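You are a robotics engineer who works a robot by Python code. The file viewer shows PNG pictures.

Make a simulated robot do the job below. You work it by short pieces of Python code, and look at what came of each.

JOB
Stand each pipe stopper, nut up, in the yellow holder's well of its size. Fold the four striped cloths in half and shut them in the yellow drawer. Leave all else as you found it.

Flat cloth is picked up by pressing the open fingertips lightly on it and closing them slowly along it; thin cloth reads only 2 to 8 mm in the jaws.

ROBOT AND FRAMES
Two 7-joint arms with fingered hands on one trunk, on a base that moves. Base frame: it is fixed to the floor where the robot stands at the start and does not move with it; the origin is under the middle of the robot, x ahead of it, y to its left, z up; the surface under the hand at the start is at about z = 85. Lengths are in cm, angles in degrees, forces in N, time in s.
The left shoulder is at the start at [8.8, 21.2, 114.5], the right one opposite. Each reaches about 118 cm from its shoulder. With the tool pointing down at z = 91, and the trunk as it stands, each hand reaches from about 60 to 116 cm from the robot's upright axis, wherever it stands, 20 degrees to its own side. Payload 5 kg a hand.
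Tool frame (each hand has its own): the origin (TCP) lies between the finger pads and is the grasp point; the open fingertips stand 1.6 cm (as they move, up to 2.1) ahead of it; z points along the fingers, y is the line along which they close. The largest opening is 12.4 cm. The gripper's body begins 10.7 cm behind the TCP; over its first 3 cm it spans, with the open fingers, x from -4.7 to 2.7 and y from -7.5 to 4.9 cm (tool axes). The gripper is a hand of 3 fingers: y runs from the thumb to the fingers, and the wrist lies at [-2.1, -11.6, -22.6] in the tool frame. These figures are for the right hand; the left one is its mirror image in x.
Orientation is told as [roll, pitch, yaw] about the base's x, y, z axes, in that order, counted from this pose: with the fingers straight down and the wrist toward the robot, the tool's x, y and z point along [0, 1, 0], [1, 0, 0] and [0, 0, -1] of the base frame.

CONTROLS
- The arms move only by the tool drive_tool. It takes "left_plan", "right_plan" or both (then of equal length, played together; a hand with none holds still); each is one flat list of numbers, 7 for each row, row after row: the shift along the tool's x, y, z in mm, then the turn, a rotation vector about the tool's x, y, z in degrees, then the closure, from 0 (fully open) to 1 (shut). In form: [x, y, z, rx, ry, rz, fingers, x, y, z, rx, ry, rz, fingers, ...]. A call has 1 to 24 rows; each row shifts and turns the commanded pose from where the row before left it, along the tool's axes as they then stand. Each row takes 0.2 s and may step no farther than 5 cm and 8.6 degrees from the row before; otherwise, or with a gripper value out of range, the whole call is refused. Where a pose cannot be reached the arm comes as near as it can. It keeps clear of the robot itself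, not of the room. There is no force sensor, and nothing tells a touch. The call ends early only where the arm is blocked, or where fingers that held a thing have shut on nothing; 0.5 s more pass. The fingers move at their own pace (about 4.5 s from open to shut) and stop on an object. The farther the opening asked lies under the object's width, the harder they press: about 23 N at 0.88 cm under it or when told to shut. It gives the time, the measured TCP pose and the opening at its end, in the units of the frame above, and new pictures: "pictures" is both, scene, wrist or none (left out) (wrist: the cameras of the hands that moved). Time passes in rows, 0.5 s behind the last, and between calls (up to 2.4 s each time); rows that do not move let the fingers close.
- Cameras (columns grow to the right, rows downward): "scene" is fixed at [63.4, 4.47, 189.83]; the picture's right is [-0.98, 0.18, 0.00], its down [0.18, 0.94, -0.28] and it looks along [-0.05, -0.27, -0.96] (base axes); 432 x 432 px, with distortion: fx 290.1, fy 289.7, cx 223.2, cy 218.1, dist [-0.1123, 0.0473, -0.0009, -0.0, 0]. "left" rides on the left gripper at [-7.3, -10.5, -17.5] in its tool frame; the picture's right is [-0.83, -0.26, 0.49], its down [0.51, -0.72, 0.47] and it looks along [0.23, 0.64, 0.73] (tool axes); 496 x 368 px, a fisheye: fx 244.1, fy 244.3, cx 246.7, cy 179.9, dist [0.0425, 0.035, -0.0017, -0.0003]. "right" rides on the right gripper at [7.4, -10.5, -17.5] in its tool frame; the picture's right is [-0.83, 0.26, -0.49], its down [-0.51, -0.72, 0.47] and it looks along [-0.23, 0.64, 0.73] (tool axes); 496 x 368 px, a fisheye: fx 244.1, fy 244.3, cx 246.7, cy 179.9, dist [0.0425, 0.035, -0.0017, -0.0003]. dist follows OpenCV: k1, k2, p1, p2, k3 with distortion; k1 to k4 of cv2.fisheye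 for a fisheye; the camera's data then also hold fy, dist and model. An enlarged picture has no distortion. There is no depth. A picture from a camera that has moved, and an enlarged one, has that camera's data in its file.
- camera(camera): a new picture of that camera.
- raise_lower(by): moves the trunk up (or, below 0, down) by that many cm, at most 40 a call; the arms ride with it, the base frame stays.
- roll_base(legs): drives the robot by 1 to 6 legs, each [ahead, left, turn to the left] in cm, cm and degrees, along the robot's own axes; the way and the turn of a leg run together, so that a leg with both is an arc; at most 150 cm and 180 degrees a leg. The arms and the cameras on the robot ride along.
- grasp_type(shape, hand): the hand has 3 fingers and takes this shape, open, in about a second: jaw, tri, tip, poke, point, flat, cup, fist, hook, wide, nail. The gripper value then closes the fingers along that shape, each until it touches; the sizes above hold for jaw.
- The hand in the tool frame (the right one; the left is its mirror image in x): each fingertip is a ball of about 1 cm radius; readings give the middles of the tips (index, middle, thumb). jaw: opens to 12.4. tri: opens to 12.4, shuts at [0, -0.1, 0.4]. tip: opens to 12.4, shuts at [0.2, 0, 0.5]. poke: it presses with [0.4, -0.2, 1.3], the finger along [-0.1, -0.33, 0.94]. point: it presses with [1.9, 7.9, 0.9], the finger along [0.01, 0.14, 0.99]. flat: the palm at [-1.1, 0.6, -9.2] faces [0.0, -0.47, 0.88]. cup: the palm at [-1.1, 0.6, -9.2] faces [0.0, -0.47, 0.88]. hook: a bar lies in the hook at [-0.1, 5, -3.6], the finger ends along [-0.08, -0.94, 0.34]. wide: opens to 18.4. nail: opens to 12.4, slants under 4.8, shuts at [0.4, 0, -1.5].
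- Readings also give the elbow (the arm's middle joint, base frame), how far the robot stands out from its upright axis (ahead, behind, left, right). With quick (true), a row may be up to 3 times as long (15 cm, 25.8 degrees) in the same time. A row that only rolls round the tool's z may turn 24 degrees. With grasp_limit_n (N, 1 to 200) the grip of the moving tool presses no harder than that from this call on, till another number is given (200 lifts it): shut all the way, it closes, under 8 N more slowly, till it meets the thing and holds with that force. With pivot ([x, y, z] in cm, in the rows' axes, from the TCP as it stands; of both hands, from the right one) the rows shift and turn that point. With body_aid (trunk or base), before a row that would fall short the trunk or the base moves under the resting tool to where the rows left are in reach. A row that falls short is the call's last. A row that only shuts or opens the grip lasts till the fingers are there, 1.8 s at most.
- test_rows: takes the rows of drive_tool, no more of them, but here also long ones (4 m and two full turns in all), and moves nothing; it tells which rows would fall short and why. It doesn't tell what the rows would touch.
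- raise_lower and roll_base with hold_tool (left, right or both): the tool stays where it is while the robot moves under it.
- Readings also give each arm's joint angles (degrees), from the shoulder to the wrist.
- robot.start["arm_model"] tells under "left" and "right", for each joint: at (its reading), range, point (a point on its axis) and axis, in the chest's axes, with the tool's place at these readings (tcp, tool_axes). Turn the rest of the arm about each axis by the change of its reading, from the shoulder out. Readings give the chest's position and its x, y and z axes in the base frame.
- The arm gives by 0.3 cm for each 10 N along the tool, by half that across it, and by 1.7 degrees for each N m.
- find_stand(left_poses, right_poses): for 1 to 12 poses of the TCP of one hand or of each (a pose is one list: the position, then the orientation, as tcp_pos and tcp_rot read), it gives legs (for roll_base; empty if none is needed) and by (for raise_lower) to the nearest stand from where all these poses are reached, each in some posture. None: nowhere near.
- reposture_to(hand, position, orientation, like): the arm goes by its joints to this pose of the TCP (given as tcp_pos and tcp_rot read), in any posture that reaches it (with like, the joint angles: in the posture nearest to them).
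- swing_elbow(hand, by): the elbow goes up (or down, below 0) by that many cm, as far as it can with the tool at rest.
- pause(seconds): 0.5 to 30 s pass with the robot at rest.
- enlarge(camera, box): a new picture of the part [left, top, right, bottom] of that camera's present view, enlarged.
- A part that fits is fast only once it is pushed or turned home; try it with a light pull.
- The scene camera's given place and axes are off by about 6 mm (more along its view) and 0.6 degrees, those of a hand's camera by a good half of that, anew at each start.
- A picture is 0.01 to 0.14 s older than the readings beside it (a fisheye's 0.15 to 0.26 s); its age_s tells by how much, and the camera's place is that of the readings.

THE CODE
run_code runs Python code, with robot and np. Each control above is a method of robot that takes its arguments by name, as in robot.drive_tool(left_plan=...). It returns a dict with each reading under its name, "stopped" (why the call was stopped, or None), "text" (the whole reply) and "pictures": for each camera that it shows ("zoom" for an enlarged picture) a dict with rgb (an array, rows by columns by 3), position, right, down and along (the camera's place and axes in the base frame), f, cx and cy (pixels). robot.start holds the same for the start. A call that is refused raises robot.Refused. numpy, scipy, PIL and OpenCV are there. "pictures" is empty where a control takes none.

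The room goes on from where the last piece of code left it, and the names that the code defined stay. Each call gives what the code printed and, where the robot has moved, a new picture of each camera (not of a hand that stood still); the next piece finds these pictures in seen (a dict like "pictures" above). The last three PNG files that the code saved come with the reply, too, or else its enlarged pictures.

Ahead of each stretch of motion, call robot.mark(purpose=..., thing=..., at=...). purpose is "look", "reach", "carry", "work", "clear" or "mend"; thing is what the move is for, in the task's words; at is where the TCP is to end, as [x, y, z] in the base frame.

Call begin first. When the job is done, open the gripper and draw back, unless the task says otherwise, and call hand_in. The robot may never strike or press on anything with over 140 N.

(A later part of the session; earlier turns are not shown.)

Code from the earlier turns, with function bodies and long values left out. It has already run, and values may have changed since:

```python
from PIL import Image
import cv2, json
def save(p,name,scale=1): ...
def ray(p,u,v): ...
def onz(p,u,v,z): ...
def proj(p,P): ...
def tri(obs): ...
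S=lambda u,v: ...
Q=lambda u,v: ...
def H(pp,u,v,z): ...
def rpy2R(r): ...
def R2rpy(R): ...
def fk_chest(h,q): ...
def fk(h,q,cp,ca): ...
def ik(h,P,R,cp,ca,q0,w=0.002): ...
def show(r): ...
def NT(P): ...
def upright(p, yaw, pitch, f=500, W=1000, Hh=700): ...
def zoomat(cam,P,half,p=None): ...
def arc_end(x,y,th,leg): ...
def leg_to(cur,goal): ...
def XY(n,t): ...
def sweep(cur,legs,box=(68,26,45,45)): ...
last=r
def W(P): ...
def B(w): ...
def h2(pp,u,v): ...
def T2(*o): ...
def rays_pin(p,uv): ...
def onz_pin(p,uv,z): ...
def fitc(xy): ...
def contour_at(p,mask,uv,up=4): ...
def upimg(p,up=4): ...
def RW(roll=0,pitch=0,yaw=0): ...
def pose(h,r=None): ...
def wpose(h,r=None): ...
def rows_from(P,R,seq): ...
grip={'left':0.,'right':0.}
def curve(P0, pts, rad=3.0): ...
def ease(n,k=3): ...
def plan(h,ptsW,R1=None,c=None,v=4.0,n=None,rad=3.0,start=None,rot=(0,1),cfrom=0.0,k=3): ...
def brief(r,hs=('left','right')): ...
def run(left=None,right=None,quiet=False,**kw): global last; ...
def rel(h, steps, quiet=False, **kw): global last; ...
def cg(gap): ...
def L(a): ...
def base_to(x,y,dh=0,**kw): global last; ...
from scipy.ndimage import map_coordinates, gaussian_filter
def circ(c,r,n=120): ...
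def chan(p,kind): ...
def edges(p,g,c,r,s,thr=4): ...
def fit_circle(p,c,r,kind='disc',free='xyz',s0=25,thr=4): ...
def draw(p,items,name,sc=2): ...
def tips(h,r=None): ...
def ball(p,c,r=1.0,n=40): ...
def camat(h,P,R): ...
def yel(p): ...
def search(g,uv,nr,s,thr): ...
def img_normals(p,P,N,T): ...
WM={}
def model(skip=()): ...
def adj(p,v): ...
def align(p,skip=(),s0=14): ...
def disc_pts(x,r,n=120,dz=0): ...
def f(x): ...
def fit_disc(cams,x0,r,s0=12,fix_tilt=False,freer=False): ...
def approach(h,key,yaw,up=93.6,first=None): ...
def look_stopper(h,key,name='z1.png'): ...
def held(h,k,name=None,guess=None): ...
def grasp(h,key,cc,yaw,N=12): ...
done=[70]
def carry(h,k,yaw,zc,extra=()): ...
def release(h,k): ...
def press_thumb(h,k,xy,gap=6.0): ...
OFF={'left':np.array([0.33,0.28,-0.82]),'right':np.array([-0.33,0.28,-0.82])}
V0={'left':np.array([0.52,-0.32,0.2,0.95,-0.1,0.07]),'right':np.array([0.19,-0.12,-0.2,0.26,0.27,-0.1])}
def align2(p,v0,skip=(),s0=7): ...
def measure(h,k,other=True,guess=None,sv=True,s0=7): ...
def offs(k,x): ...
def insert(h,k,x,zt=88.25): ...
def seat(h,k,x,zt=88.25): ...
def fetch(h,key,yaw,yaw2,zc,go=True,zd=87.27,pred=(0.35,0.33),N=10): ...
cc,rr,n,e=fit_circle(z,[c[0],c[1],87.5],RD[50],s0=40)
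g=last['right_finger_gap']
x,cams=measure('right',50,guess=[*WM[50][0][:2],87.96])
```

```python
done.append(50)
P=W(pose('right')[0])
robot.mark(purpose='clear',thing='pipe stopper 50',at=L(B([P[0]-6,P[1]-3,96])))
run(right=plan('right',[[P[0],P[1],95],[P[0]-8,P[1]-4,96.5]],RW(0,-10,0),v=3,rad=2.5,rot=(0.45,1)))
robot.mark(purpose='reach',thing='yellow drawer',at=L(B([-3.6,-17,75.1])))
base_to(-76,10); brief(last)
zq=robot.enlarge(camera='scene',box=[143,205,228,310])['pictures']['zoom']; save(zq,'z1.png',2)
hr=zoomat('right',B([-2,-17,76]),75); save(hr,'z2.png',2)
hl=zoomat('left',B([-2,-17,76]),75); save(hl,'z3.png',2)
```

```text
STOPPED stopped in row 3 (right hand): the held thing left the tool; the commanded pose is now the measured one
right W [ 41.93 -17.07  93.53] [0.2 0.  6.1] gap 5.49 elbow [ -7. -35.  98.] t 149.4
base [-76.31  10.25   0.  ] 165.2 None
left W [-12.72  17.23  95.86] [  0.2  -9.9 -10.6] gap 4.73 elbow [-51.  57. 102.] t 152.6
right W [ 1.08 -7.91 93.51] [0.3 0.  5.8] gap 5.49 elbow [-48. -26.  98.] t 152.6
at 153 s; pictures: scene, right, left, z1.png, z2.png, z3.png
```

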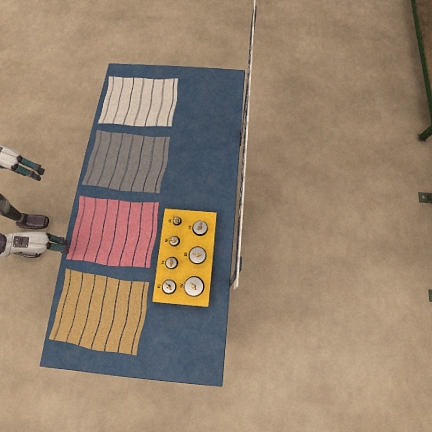

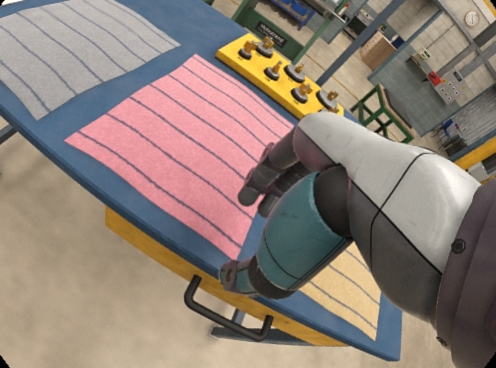

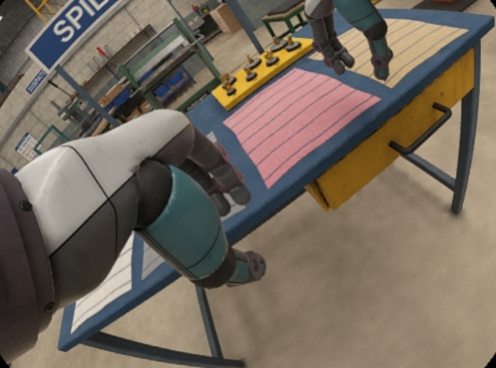

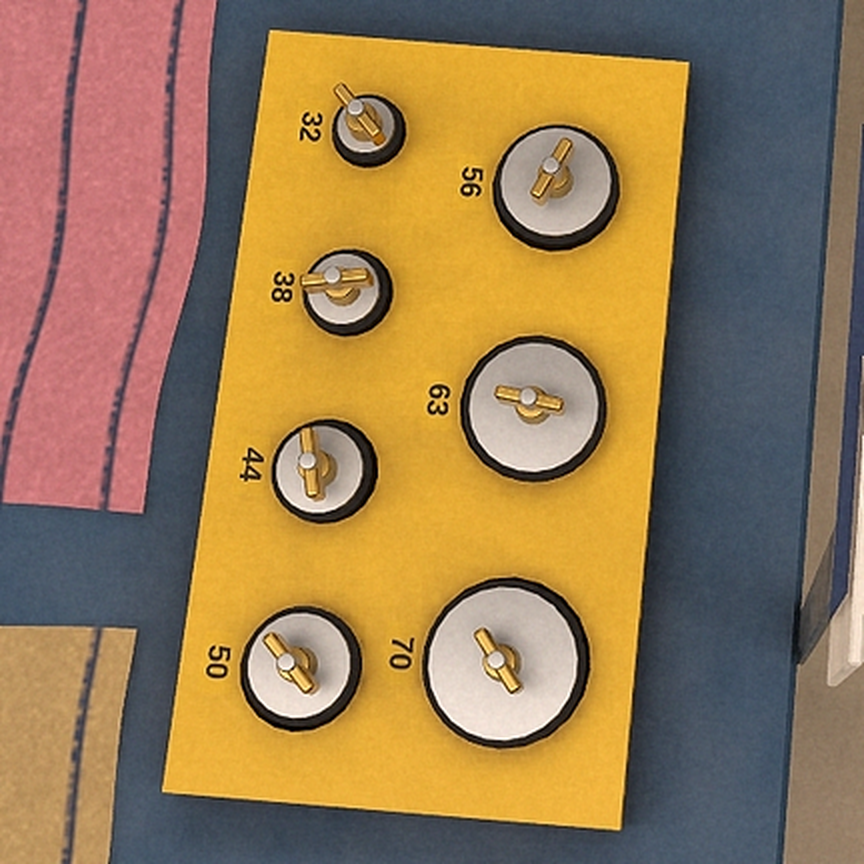

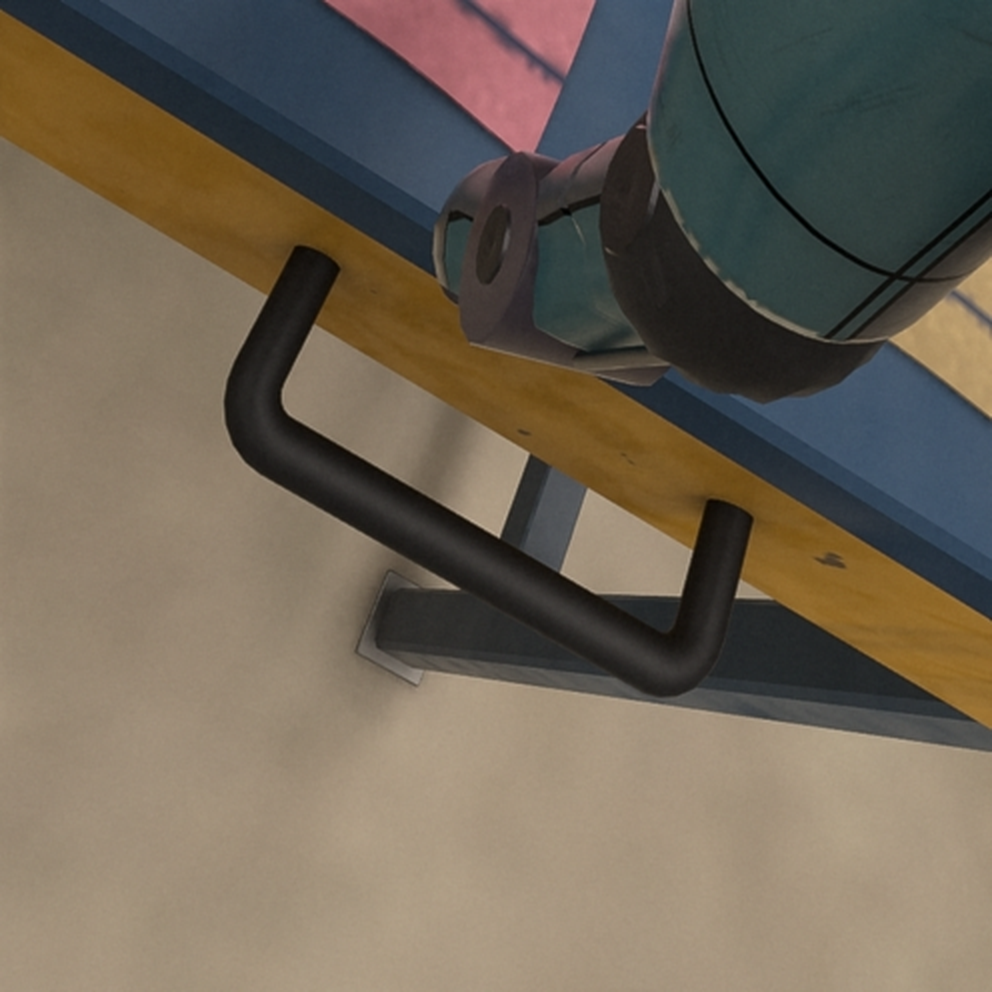

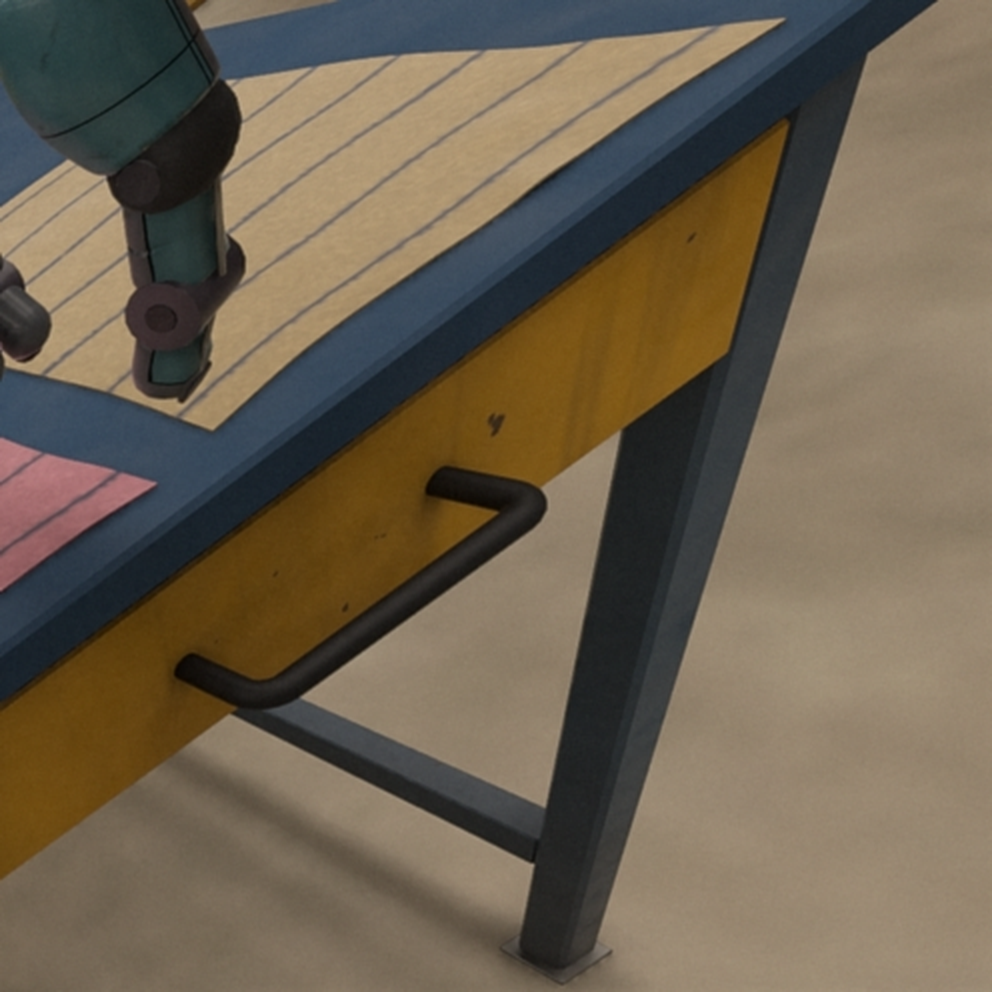

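```python
print('root L',T2((hr,318,256),(hl,186,668)),'root R',T2((hr,730,508),(hl,437,482)))
print('bend L',T2((hr,258,425),(hl,262,692)),'bend R',T2((hr,675,668),(hl,530,502)))
print('spot',T2((hr,829,560),(hl,494,424)),T2((hr,524,433),(hl,346,608)))
def line3(p1,a1,b1,p2,a2,b2):
    n1=np.cross(ray(*h2(p1,*a1)),ray(*h2(p1,*b1))); out=[]
    for uv in (a2,b2):
        d=ray(*h2(p2,*uv)); t=((p1['position']-p2['position'])@n1)/(d@n1); out.append(W(p2['position']+t*d))
    return np.array(out)
print('bar',line3(hl,(310,668),(490,541),hr,(330,481),(600,637)))
def onx(p,u,v,X):
    d=ray(*h2(p,u,v)); o=W(p['position']); dw=W(p['position']+d)-o; return o+dw*(X-o[0])/dw[0]
print('drawer right top/bottom',onx(hl,789,120,0.1),onx(hl,727,353,0.1))
print('bar by right cam at z75.1',W(H(hr,330,481,75.1)),W(H(hr,600,637,75.1)))
# top view of the cloths
def topview(ps_,x0,x1,y0,y1,z,res=0.08):
    xs=np.arange(x1,x0,-res); ys=np.arange(y1,y0,-res); YY,XX=np.meshgrid(ys,xs)
    P=B(np.stack([XX,YY,np.full_like(XX,z)],-1).reshape(-1,3)); uv=proj(ps_,P).reshape(*XX.shape,2).astype(np.float32)
    return cv2.remap(ps_['rgb'],uv[...,0],uv[...,1],cv2.INTER_CUBIC),(x1,y1,res)
def grid(im,g,step=5):
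    x1,y1,res=g; im=im.copy()
    for x in np.arange(np.floor(x1/step)*step,x1-im.shape[0]*res,-step):
        v=int(round((x1-x)/res)); cv2.line(im,(0,v),(12,v),(255,255,0),1); cv2.putText(im,'%d'%x,(14,v+4),0,0.4,(255,255,0),1)
    for y in np.arange(np.floor(y1/step)*step,y1-im.shape[1]*res,-step):
        u=int(round((y1-y)/res)); cv2.line(im,(u,0),(u,12),(255,255,0),1); cv2.putText(im,'%d'%y,(u-8,25),0,0.4,(255,255,0),1)
    return im
ZT=84.85
cz={}
for n,yc in dict(white=60,grey=30,pink=2,tan=-27).items():
    cz[n]=zoomat('scene',B([17,yc,ZT]),62)
ims=[grid(*topview(cz[n],-2,38,yc-19,yc+19,ZT)) for n,yc in dict(white=60,grey=30,pink=2,tan=-27).items()]
Image.fromarray(np.vstack([np.hstack(ims[:2]),np.hstack(ims[2:])])).save('z1.png')
```

```text
root L (array([ 0.91, -9.98, 74.5 ]), array([0.05, 0.05])) root R (array([  1.02, -24.27,  74.21]), array([0.16, 0.16]))
bend L (array([ -3.25, -10.24,  75.22]), array([0.26, 0.26])) bend R (array([ -3.36, -23.37,  75.09]), array([0.11, 0.11]))
spot (array([  0.9 , -27.13,  75.28]), array([0.19, 0.19])) (array([  0.82, -18.93,  70.76]), array([0.13, 0.13]))
bar [[ -3.71 -12.66  75.43]
 [ -3.65 -21.16  75.02]]
drawer right top/bottom [  0.1  -38.93  80.6 ] [  0.1  -38.99  70.16]
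bar by right cam at z75.1 [ -3.65 -12.76  75.1 ] [ -3.66 -21.12  75.1 ]
at 153 s; pictures: z1.png
```

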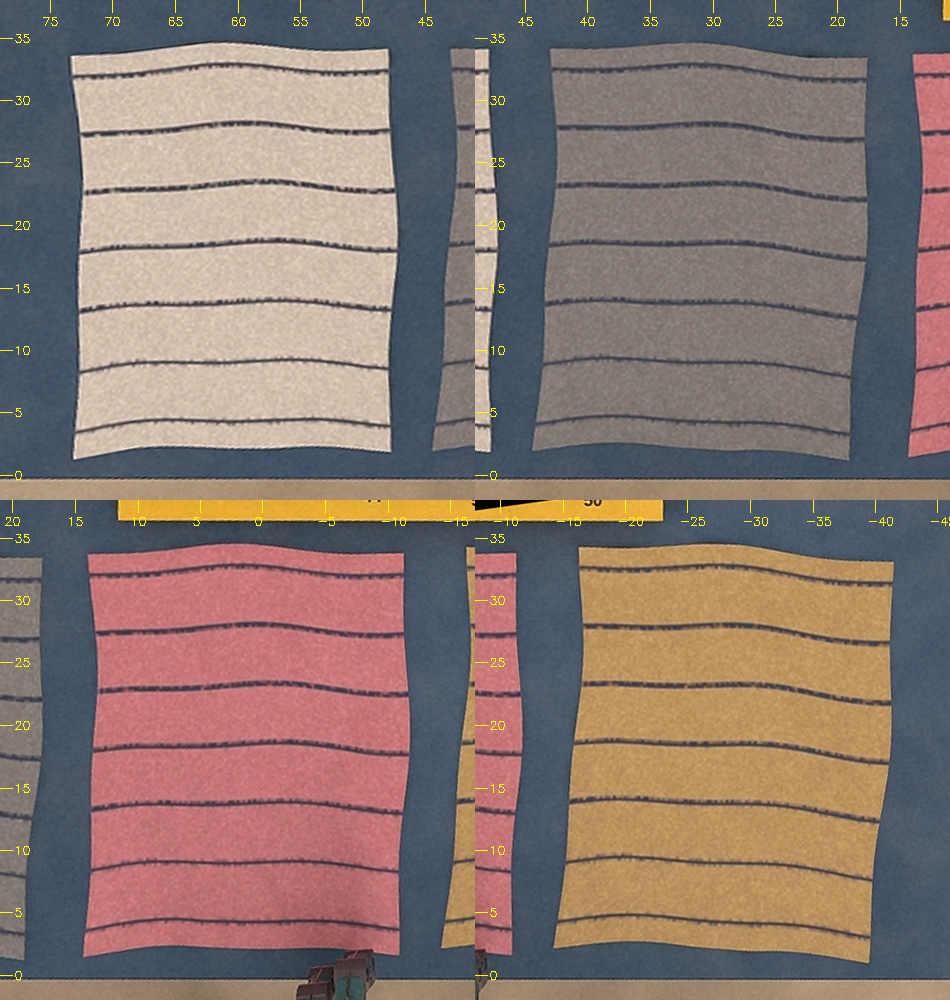

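```python
Rh=RW(0,-45,0); G=np.array([-3.25,-16.5,75.05]); zt_=np.array([0.707,0,-0.707])
rows=rows_from(*pose('right'),[(B([-12,-14,90]),RW(0,-25,0),0.7),(B(G-7*zt_),Rh,0.7),(B(G),Rh,0.7),(B(G+[-20,0,0]),Rh,0.7),(B(G+[-32,0,0]),Rh,0.7)])
t=robot.test_rows(right_plan=L(rows.ravel()))['text']; print(t)
assert 'every row is in reach' in t
robot.mark(purpose='reach',thing='yellow drawer',at=L(B(G)))
run(right=plan('right',[[-11,-14,91],G-8*zt_,G-4*zt_],Rh,cg(3.6),v=3,rad=5,rot=(0,0.75)))
hr=zoomat('right',B([-4,-16.5,76]),80); hl=zoomat('left',B([-5,-16.5,77]),42)
draw(hr,[(ball(hr,t,0.9),(255,0,0)) for t in tips('right')],'z1.png'); draw(hl,[(ball(hl,t,0.9),(255,0,0)) for t in tips('right')],'z2.png')
print(W(tips('right')))
```

```text
every row is in reach
right fingertips at the last pose, as now bent (base frame): [[152.5, -24.4, 77.3], [153.1, -22.1, 77.3], [158.0, -25.0, 72.0]]
right W [ -6.14 -16.45  77.82] [  0.2 -45.   -0.2] gap 3.67 elbow [-74. -21.  89.] t 155.3
[[ -3.84 -15.65  79.34]
 [ -3.84 -18.07  79.47]
 [ -7.96 -16.44  75.59]]
at 155 s; pictures: scene, right, z1.png, z2.png
```

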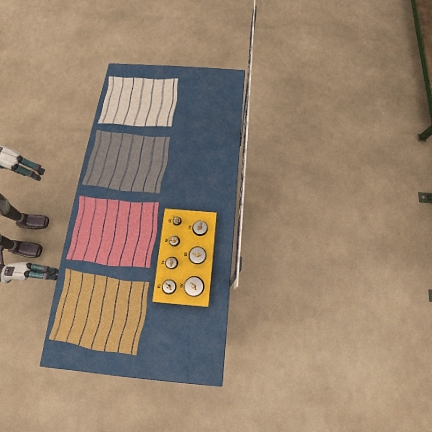

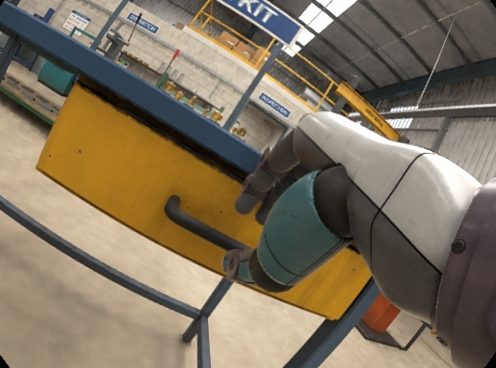

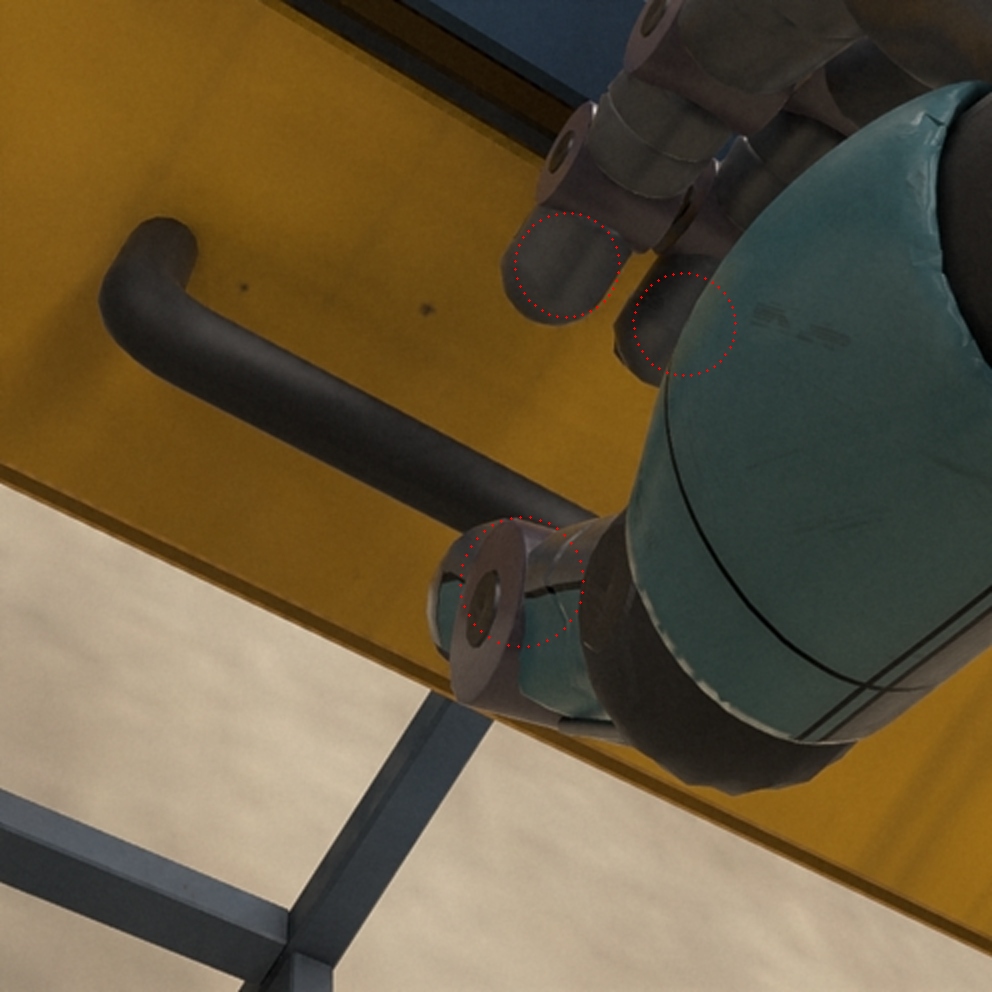

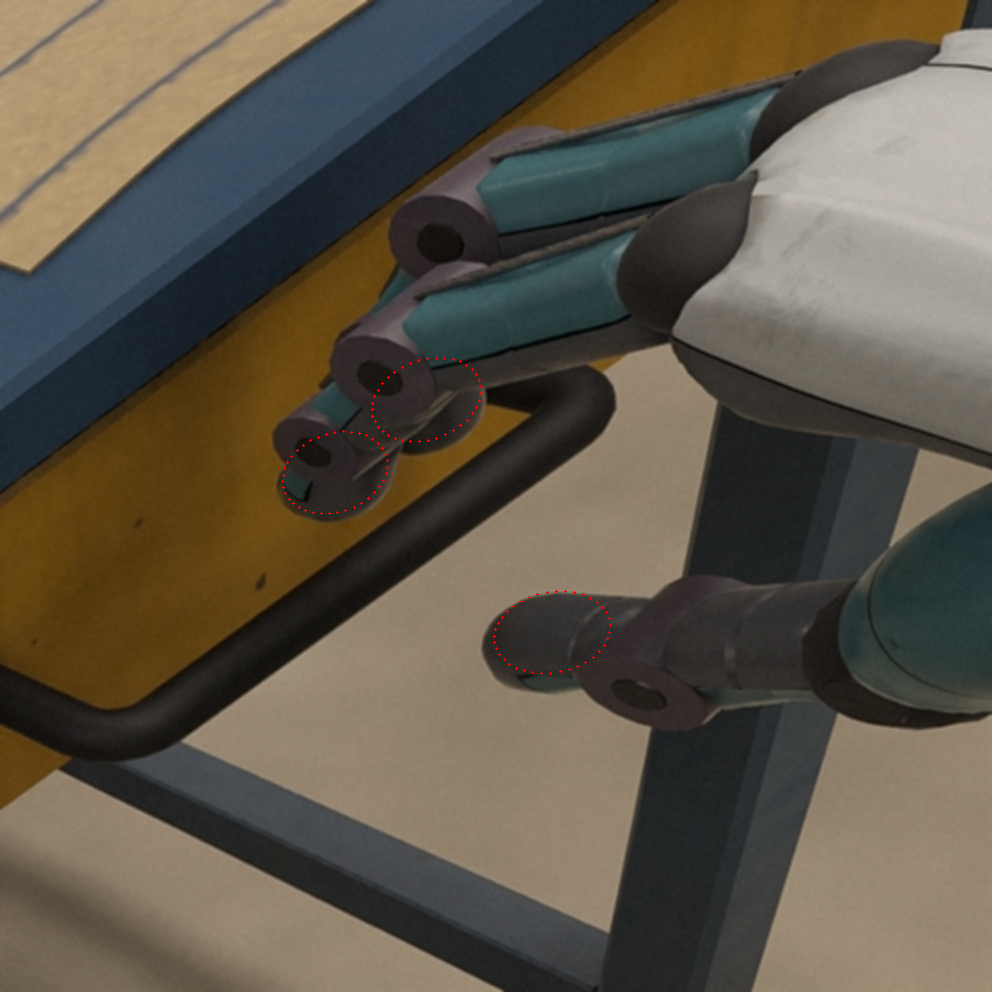

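```python
bar=line3(hl,(220,675),(520,457),hr,(260,385),(460,488)); print('bar',bar)
ti=T2((hr,556,272),(hl,331,481)); print('index seen',ti,'told',W(tips('right'))[0])
d=ti[0]-W(tips('right'))[0]; bc=bar.mean(0)-d; print('bar in told frame',bc)
G=np.array([bc[0],-16.5,bc[2]])+0.35*zt_; print(G)
assert abs(G[0]+3.4)<0.6 and abs(G[2]-75)<0.7
robot.mark(purpose='reach',thing='yellow drawer',at=L(B(G)))
r=run(right=plan('right',[G],Rh,v=1.5))
assert not r['stopped']
r=rel('right',[(0,0,0,1.0)],grasp_limit_n=20); print(last['right_fingertips'])
save(zoomat('left',B([-5,-16.5,77]),42),'z1.png',2)
```

```text
bar [[ -3.3  -12.28  74.73]
 [ -3.36 -16.35  74.77]]
index seen (array([ -3.83, -15.57,  79.14]), array([0.01, 0.01])) told [ -3.84 -15.65  79.34]
bar in told frame [ -3.34 -14.39  74.96]
[ -3.09 -16.5   74.71]
right W [ -3.01 -16.56  74.78] [ -0.4 -45.1   0.3] gap 3.67 elbow [-71. -20.  88.] t 157.0
right W [ -2.88 -16.56  74.54] [ -0.4 -44.9   0.3] gap 0.45 elbow [-71. -20.  88.] t 159.3
[[0.81, 0.98, 0.47], [-1.48, 1.1, 0.37], [-0.07, -1.12, 0.19]]
at 159 s; pictures: scene, right, z1.png
```

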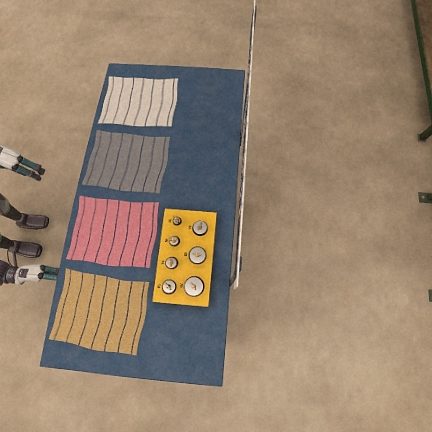

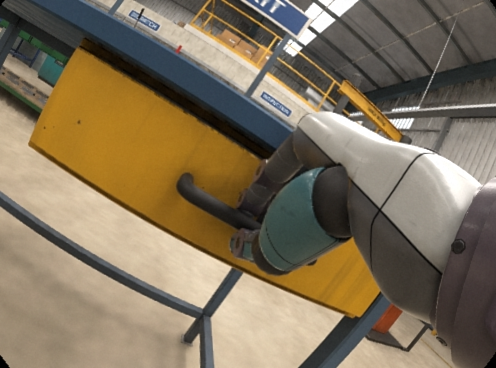

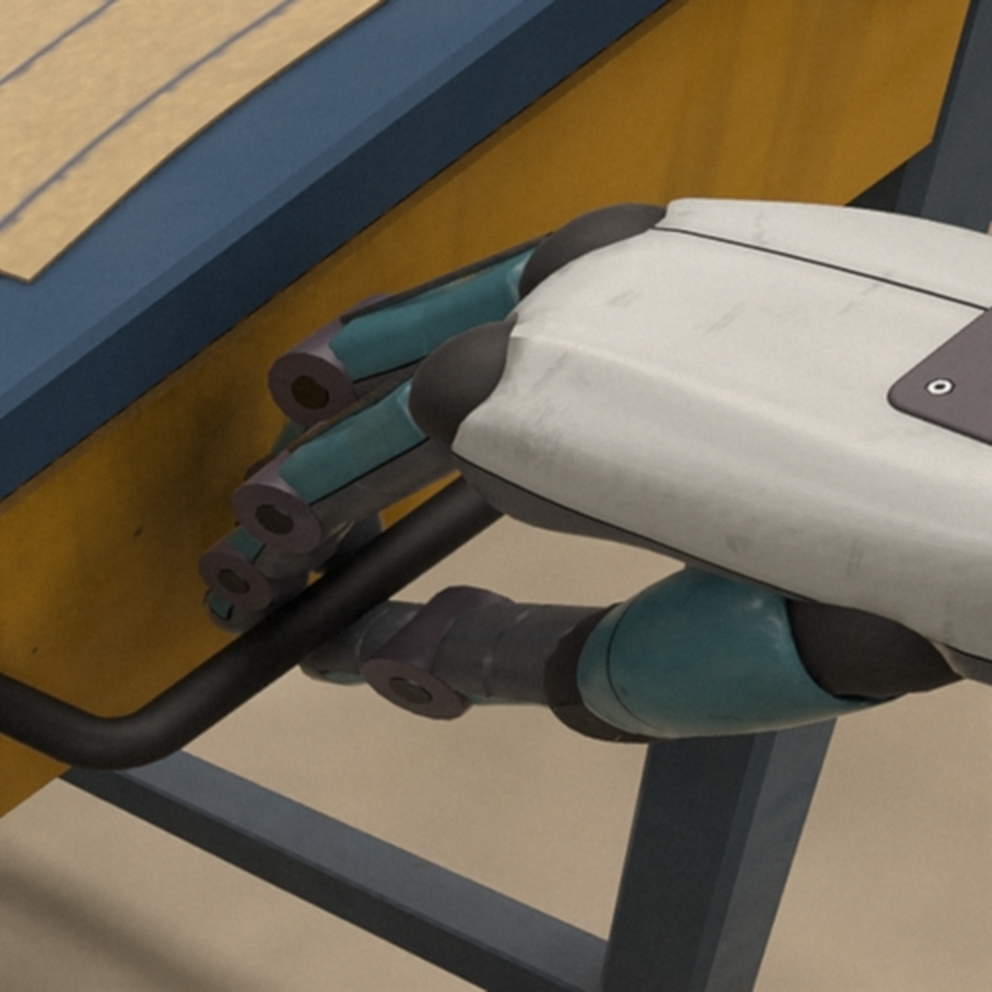

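```python
P=W(pose('right')[0])
robot.mark(purpose='work',thing='yellow drawer',at=L(B(P+[-30,0,0])))
r=run(right=plan('right',[P+[-20,0,0.1]],Rh,v=2.0,k=4)); print(last['right_fingertips'])
d1=zoomat('left',B([-8,-12,75]),110); save(d1,'z1.png',2)
d2=zoomat('scene',B([-8,-16,78]),75); save(d2,'z2.png',2)
```

```text
right W [-22.84 -16.62  74.53] [ -0.3 -45.    0.2] gap 0.39 elbow [-90. -18.  91.] t 162.3
[[0.81, 0.98, 0.47], [-1.48, 1.1, 0.37], [-0.01, -0.97, 0.31]]
at 162 s; pictures: scene, right, z1.png, z2.png
```

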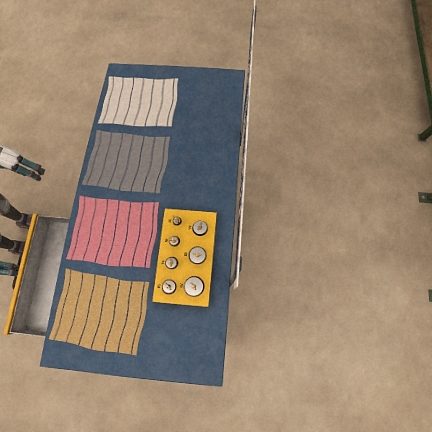

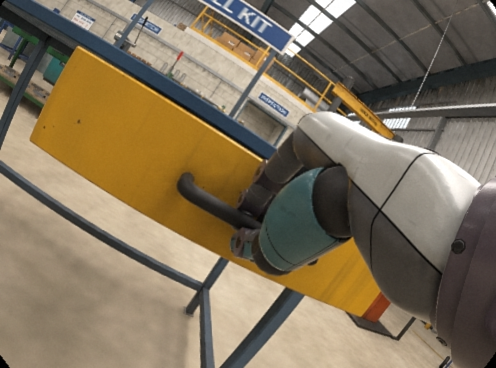

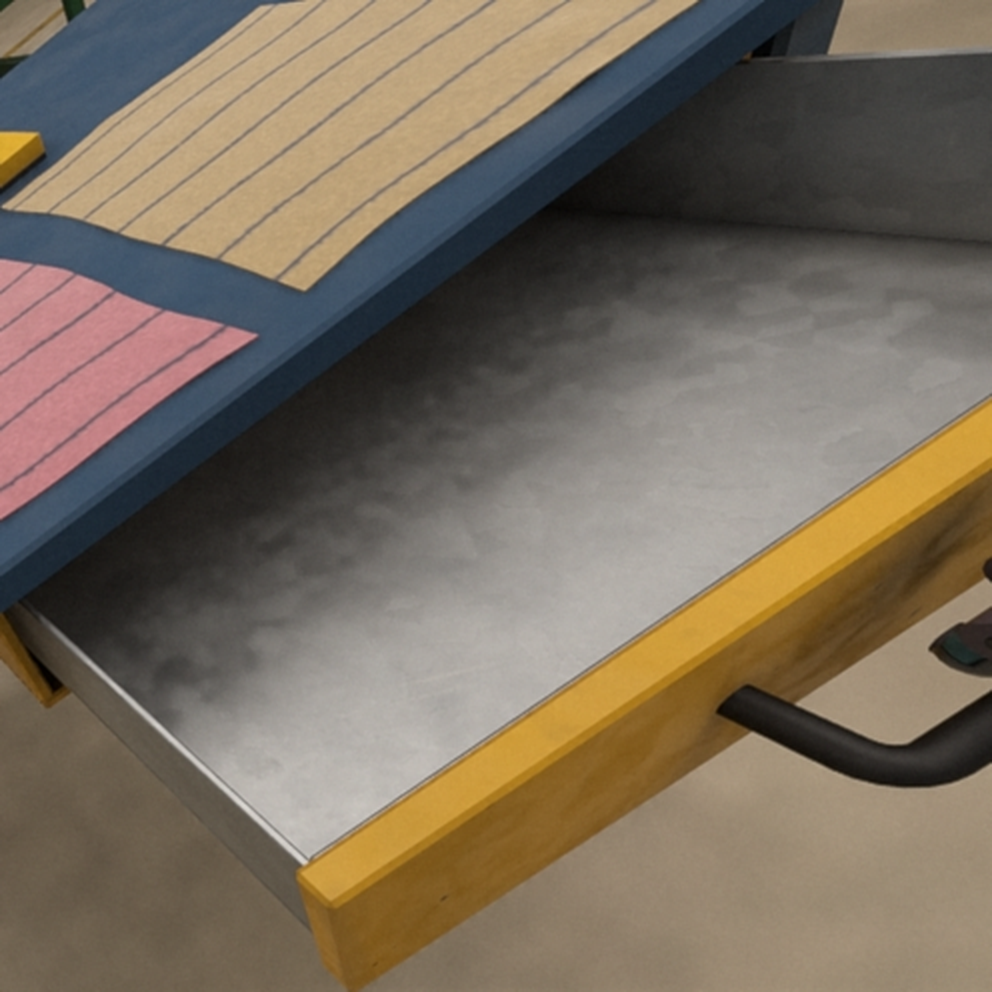

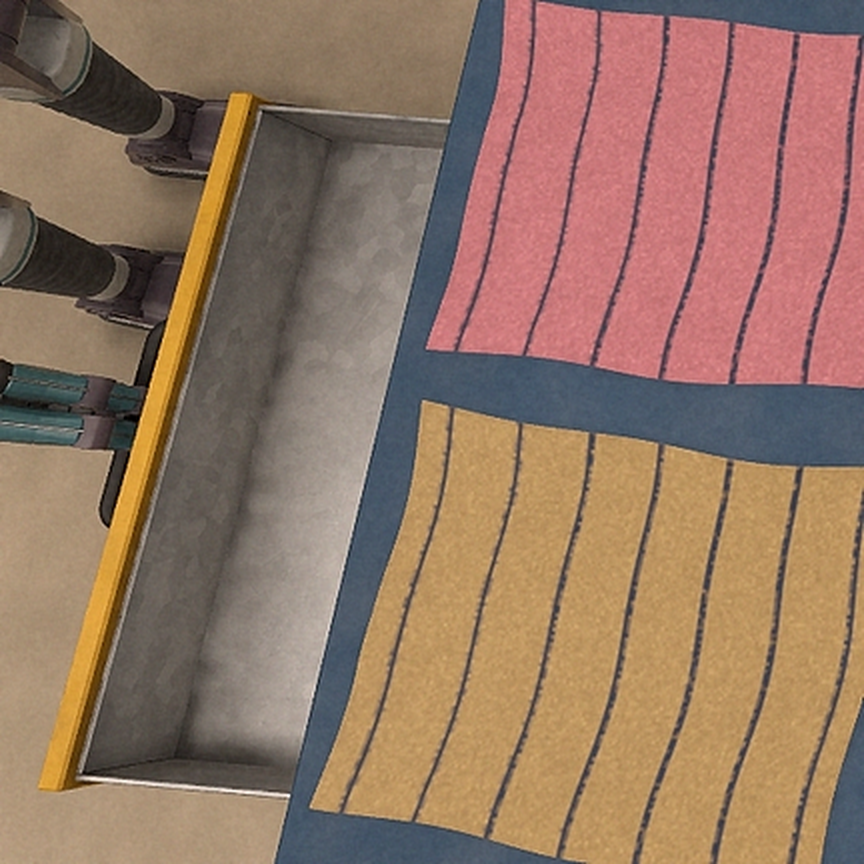

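```python
print('inner top corners',W(H(d2,262,112,80.3)),W(H(d2,84,772,80.3)))
for z in (70,70.5,71,71.5): print(z,'floor corners',W(H(d2,331,141,z)),W(H(d2,178,758,z)),'left cam far',W(H(d1,548,209,z)),W(H(d1,990,240,z)))
print('front top',T2((d2,231,93),(d1,333,906)),T2((d2,262,108),(d1,308,862)))
robot.mark(purpose='work',thing='yellow drawer',at=L(B([-33,-16.6,74.6])))
cmd=W(pose('right')[0])[0]
for i in range(3):
    r=rel('right',[(-1.0,0,0,1.0),(-1.2,0,0,1.0),(-1.0,0,0,1.0)],quiet=True); cmd-=3.2
    P=W(pose('right')[0]); print(round(cmd,2),P,last['right_finger_gap'],wpose('right')[1])
    if r['stopped'] or P[0]-cmd>0.35 or last['right_finger_gap']>0.75: break
brief(last)
d1=zoomat('left',B([-12,-12,75]),130); save(d1,'z1.png',2)
```

```text
inner top corners [-16.84   5.59  80.3 ] [-16.75 -39.29  80.3 ]
70 floor corners [-18.09   6.11  70.  ] [-17.67 -39.63  70.  ] left cam far [  9.77 -39.5   70.  ] [ -8.69 -39.9   70.  ]
70.5 floor corners [-17.76   6.    70.5 ] [-17.34 -39.55  70.5 ] left cam far [  9.32 -38.87  70.5 ] [ -8.92 -39.27  70.5 ]
71 floor corners [-17.43   5.89  71.  ] [-17.01 -39.47  71.  ] left cam far [  8.87 -38.24  71.  ] [ -9.14 -38.64  71.  ]
71.5 floor corners [-17.1    5.78  71.5 ] [-16.68 -39.39  71.5 ] left cam far [  8.42 -37.61  71.5 ] [ -9.36 -38.    71.5 ]
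front top (array([-18.92,   6.7 ,  81.03]), array([0.05, 0.05])) (array([-17.11,   6.  ,  80.  ]), array([0.04, 0.04]))
-26.04 [-26.12 -16.69  74.53] 0.31 [ -0.2 -45.    0.1]
-29.24 [-29.26 -16.66  74.55] 0.31 [ -0.2 -45.    0.1]
-32.44 [-32.53 -16.67  74.54] 0.31 [ -0.2 -45.    0. ]
left W [-12.71  17.24  95.86] [  0.2  -9.9 -10.6] gap 4.73 elbow [-51.  57. 102.] t 165.3
right W [-32.53 -16.67  74.54] [ -0.2 -45.    0. ] gap 0.31 elbow [-99. -17.  95.] t 165.3
at 165 s; pictures: scene, right, z1.png
```

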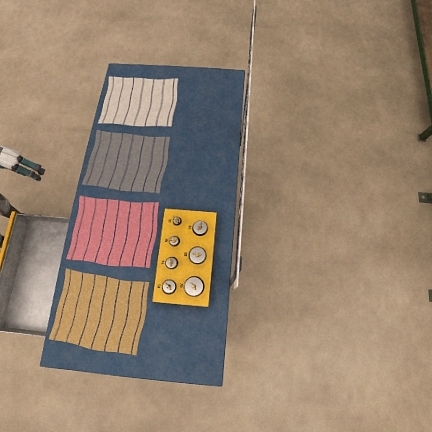

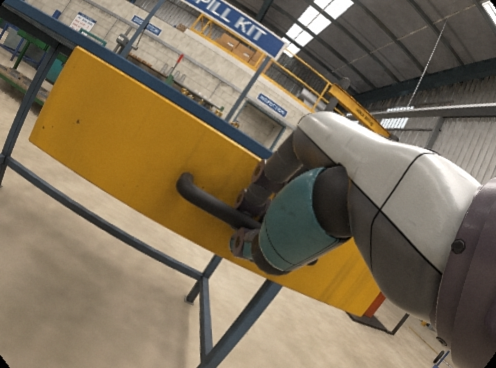

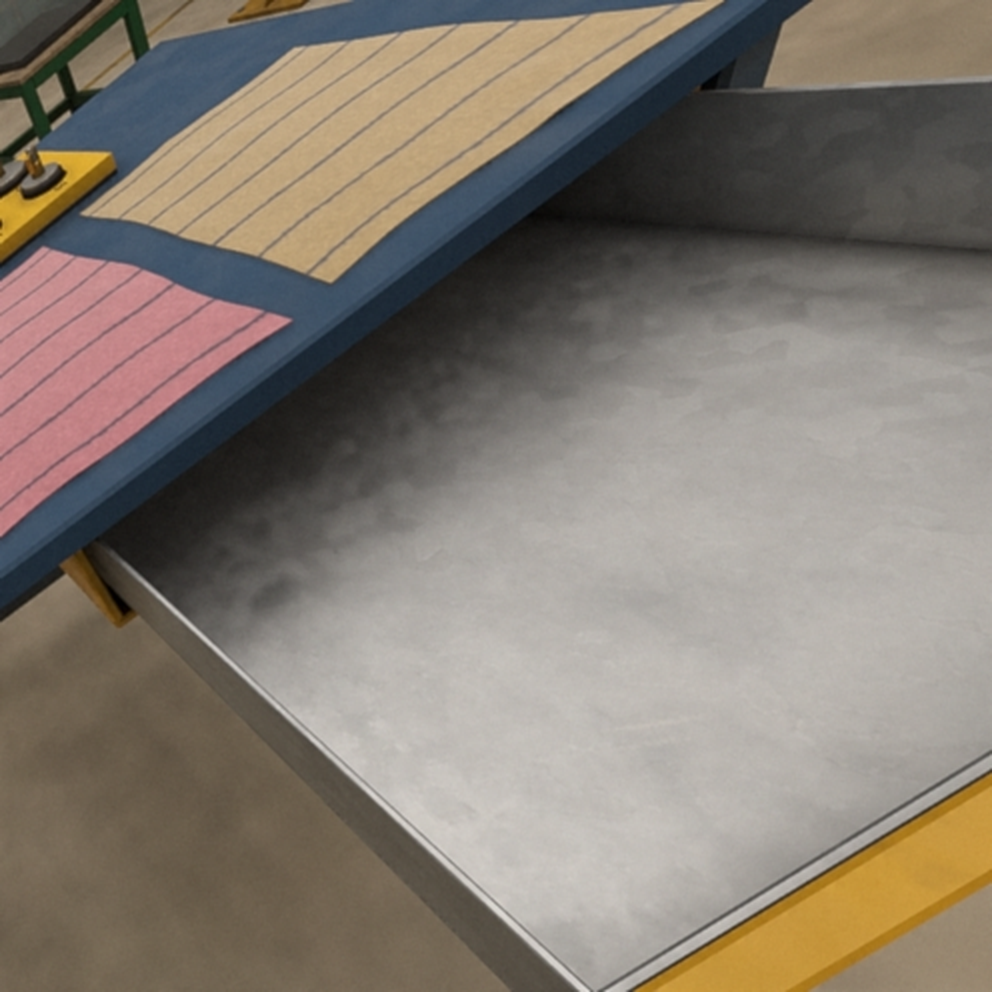

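```python
cmd=W(pose('right')[0])[0]
for i in range(2):
    r=rel('right',[(-0.75,0,0,1.0),(-0.75,0,0,1.0)],quiet=True); cmd-=1.5
    P=W(pose('right')[0]); print(round(cmd,2),P,last['right_finger_gap'],wpose('right')[1],r['stopped'])
    if r['stopped'] or P[0]-cmd>0.3 or last['right_finger_gap']>0.7: break
d2=zoomat('scene',B([-12,-16,78]),75); save(d2,'z1.png',2)
```

```text
-34.03 [-34.01 -16.68  74.53] 0.31 [ -0.2 -45.    0. ] None
-35.53 [-35.48 -16.68  74.51] 0.31 [ -0.2 -44.9   0. ] None
at 167 s; pictures: scene, right, z1.png
```

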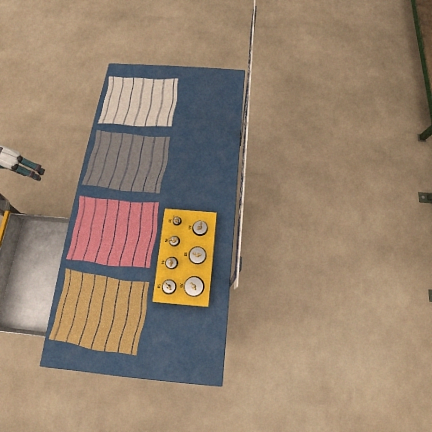

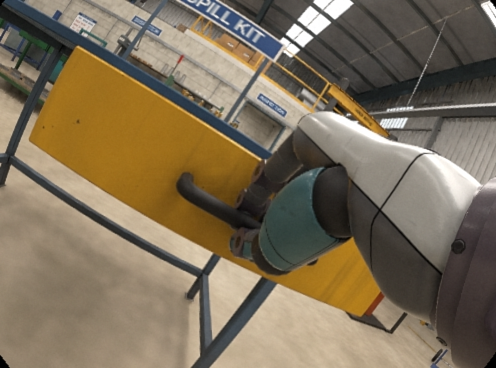

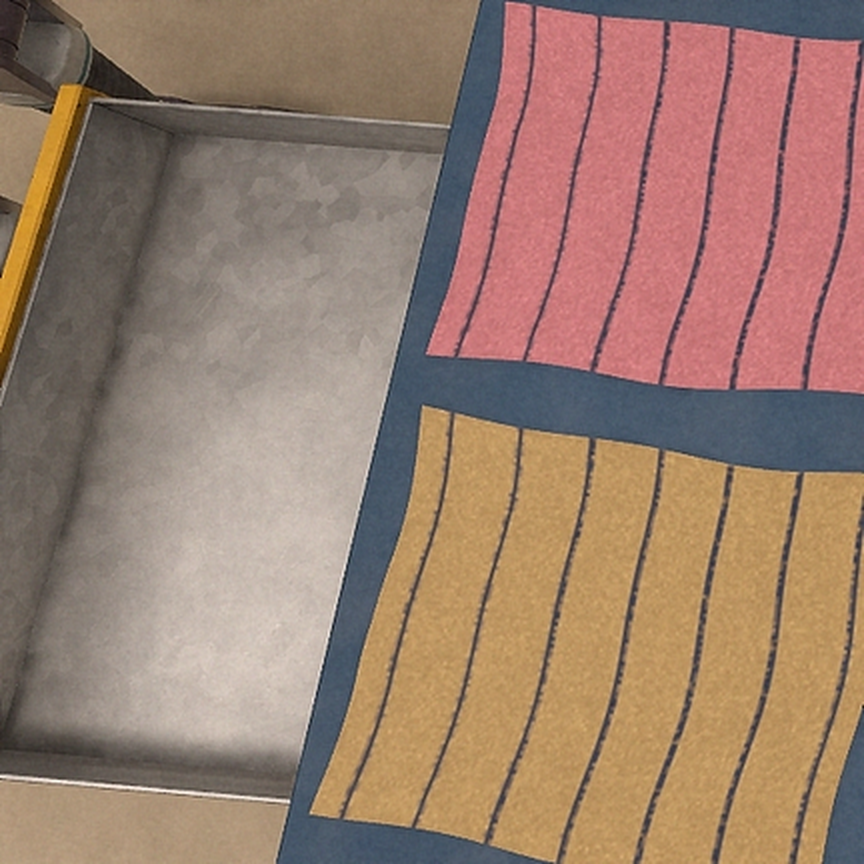

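```python
def cloth_geom(n,yc):
    im,g=topview(cz[n],-2,38,yc-19,yc+19,ZT,0.05); x1,y1,res=g
    f=cv2.GaussianBlur(im,(0,0),1.5).astype(int)
    tab=(f[...,2]-f[...,0]>18)&(f[...,1]-f[...,0]>8)
    m=cv2.morphologyEx((~tab).astype(np.uint8),cv2.MORPH_CLOSE,np.ones((15,1),np.uint8)); m[int((x1-0.3)/res):]=0; m[:int((x1-35.5)/res)]=0
    _,lab=cv2.connectedComponents(m); m=lab==lab[m.shape[0]//2,m.shape[1]//2]
    row=m[int((x1-18)/res)]; u=np.where(row)[0]; yl,yr=y1-u[0]*res,y1-u[-1]*res; out={}
    for h,y in (('left',yl-2.6),('right',yr+2.6)):
        col=np.where(m[:,int((y1-y)/res)])[0]; xf,xn=x1-col[0]*res,x1-col[-1]*res
        gcol=f[:,int((y1-y)/res)-5:int((y1-y)/res)+5,0].mean(1); a,b=int((x1-20)/res),int((x1-16)/res); xs=x1-(a+gcol[a:b].argmin())*res
        print(n,h,'y %.2f far %.2f near %.2f mid %.2f stripe %.2f'%(y,xf,xn,(xf+xn)/2,xs)); out[h]=np.array([xs-0.22,y])
    return out
CG={n:cloth_geom(n,yc) for n,yc in dict(white=60,grey=30,pink=2,tan=-27).items()}
RC={'left':RW(-4,0,-5),'right':RW(4,0,5)}
for h in RC:
    P=B([*CG['pink'][h],86.5]); print(h,'camera at',W(camat(h,P,RC[h])['position']),'wrist',W(P+RC[h]@np.array([2.1 if h=='left' else -2.1,-11.6,-22.6])))
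```

```text
white left y 70.20 far 33.85 near 1.65 mid 17.75 stripe 18.15
white right y 49.70 far 34.15 near 1.90 mid 18.02 stripe 18.05
grey left y 40.65 far 34.25 near 2.40 mid 18.32 stripe 18.60
grey right y 20.20 far 33.50 near 1.30 mid 17.40 stripe 17.45
pink left y 11.20 far 33.95 near 1.80 mid 17.88 stripe 18.25
pink right y -9.30 far 33.95 near 1.60 mid 17.78 stripe 17.75
tan left y -18.25 far 35.50 near 2.45 mid 18.97 stripe 18.70
tan right y -38.70 far 33.30 near 0.95 mid 17.12 stripe 17.20
left camera at [  7.09   5.95 104.45] wrist [  6.79  15.87 108.9 ]
right camera at [  6.57  -4.15 104.38] wrist [  6.29 -13.97 108.9 ]
at 167 s; pictures: none, as the robot has not moved
```

```python
P=W(pose('right')[0]); HANDLE_OPEN=P.copy()
robot.mark(purpose='clear',thing='yellow drawer',at=L(B(P-5*zt_)))
r=rel('right',[(0,0,0,cg(3.8))]); assert not r['stopped']
tl,tr=np.r_[CG['pink']['left'],89.5],np.r_[CG['pink']['right'],90.0]
robot.mark(purpose='reach',thing='pink striped cloth',at=L(B([*CG['pink']['right'],86.5])))
sr=plan('right',[P-5.5*zt_,[P[0]-4,P[1],92],[-5,-12,95],tr+[0,0,2],tr],RC['right'],cg(5.0),v=4.2,rad=4,rot=(0.12,0.8),cfrom=0.3)
n=len(sr); sl=plan('left',[tl+[-3,1.5,4],tl],RC['left'],cg(5.0),n=n,rad=4,rot=(0,0.8))
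rows={h:L(rows_from(*pose(h),s).ravel()) for h,s in (('left',sl),('right',sr))}
print(n); t=robot.test_rows(left_plan=rows['left'][:168],right_plan=rows['right'][:168])['text']; print(t)
assert 'every row is in reach' in t
r=run(left=sl,right=sr); print(last['left_fingertips'],last['right_fingertips'])
```

```text
right W [-35.67 -16.63  74.8 ] [  0.4 -45.   -0.3] gap 3.89 elbow [-102.  -16.   97.] t 168.5
21
every row is in reach
left fingertips at the last pose, as now bent (base frame): [[94.0, -35.4, 89.0], [93.1, -37.7, 89.0], [100.4, -38.6, 89.2]]
right fingertips at the last pose, as now bent (base frame): [[99.8, -18.4, 89.7], [100.2, -16.0, 89.5], [105.7, -18.5, 89.8]]
left W [18.11 11.24 89.6 ] [-3.7 -0.1 -5.1] gap 4.76 elbow [-33.  36. 110.] t 173.9
right W [17.52 -9.04 90.1 ] [ 3.9 -0.4  5.2] gap 4.84 elbow [-37. -21. 106.] t 173.9
[[-0.92, 3.47, 0.6], [1.62, 3.46, 0.4], [-0.01, -3.59, 0.38]] [[0.93, 3.43, 0.47], [-1.56, 3.47, 0.47], [0.01, -3.58, 0.41]]
at 174 s; pictures: scene, right, left
```

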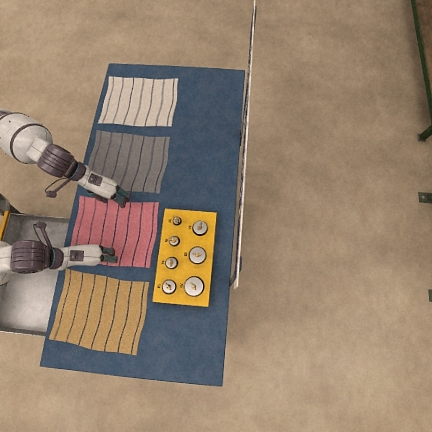

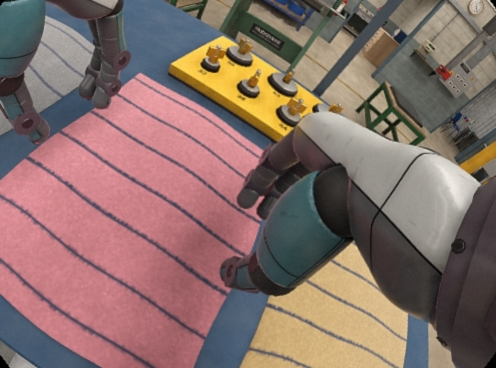

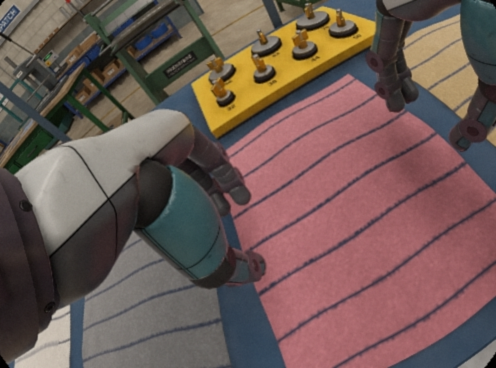

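```python
ZC={'left':84.7,'right':85.0}
def stripe_check(n,name='z1.png'):
    ims=[];out={}
    for h in ('left','right'):
        c=CG[n][h]; s=1 if h=='left' else -1
        z=zoomat(h,B([c[0],c[1]-2*s,84.9]),110); im,g=topview(z,8,28,c[1]-10,c[1]+10,ZC[h],0.04); x1,y1,res=g
        u=int((y1-(c[1]-1.2*s))/res); gcol=gaussian_filter(im[:,u-6:u+6,0].mean(1).astype(float),2); a,b=int((x1-c[0]-1.8)/res),int((x1-c[0]+1.4)/res)
        xs=x1-(a+gcol[a:b].argmin())*res; out[h]=xs; print(h,'stripe seen at',round(xs,2),'scene',round(c[0]+0.22,2))
        im=grid(im,g,2)
        for t in W(tips(h)): cv2.circle(im,(int((y1-t[1])/res),int((x1-t[0])/res)),int(0.9/res),(0,255,0),1)
        cv2.circle(im,(u,int((x1-xs)/res)),3,(255,255,255),-1); ims.append(im[:500,:500])
    Image.fromarray(np.hstack(ims)).save(name); return out
sc=stripe_check('pink')
```

```text
left stripe seen at 18.76 scene 18.25
right stripe seen at 17.8 scene 17.75
at 174 s; pictures: z1.png
```

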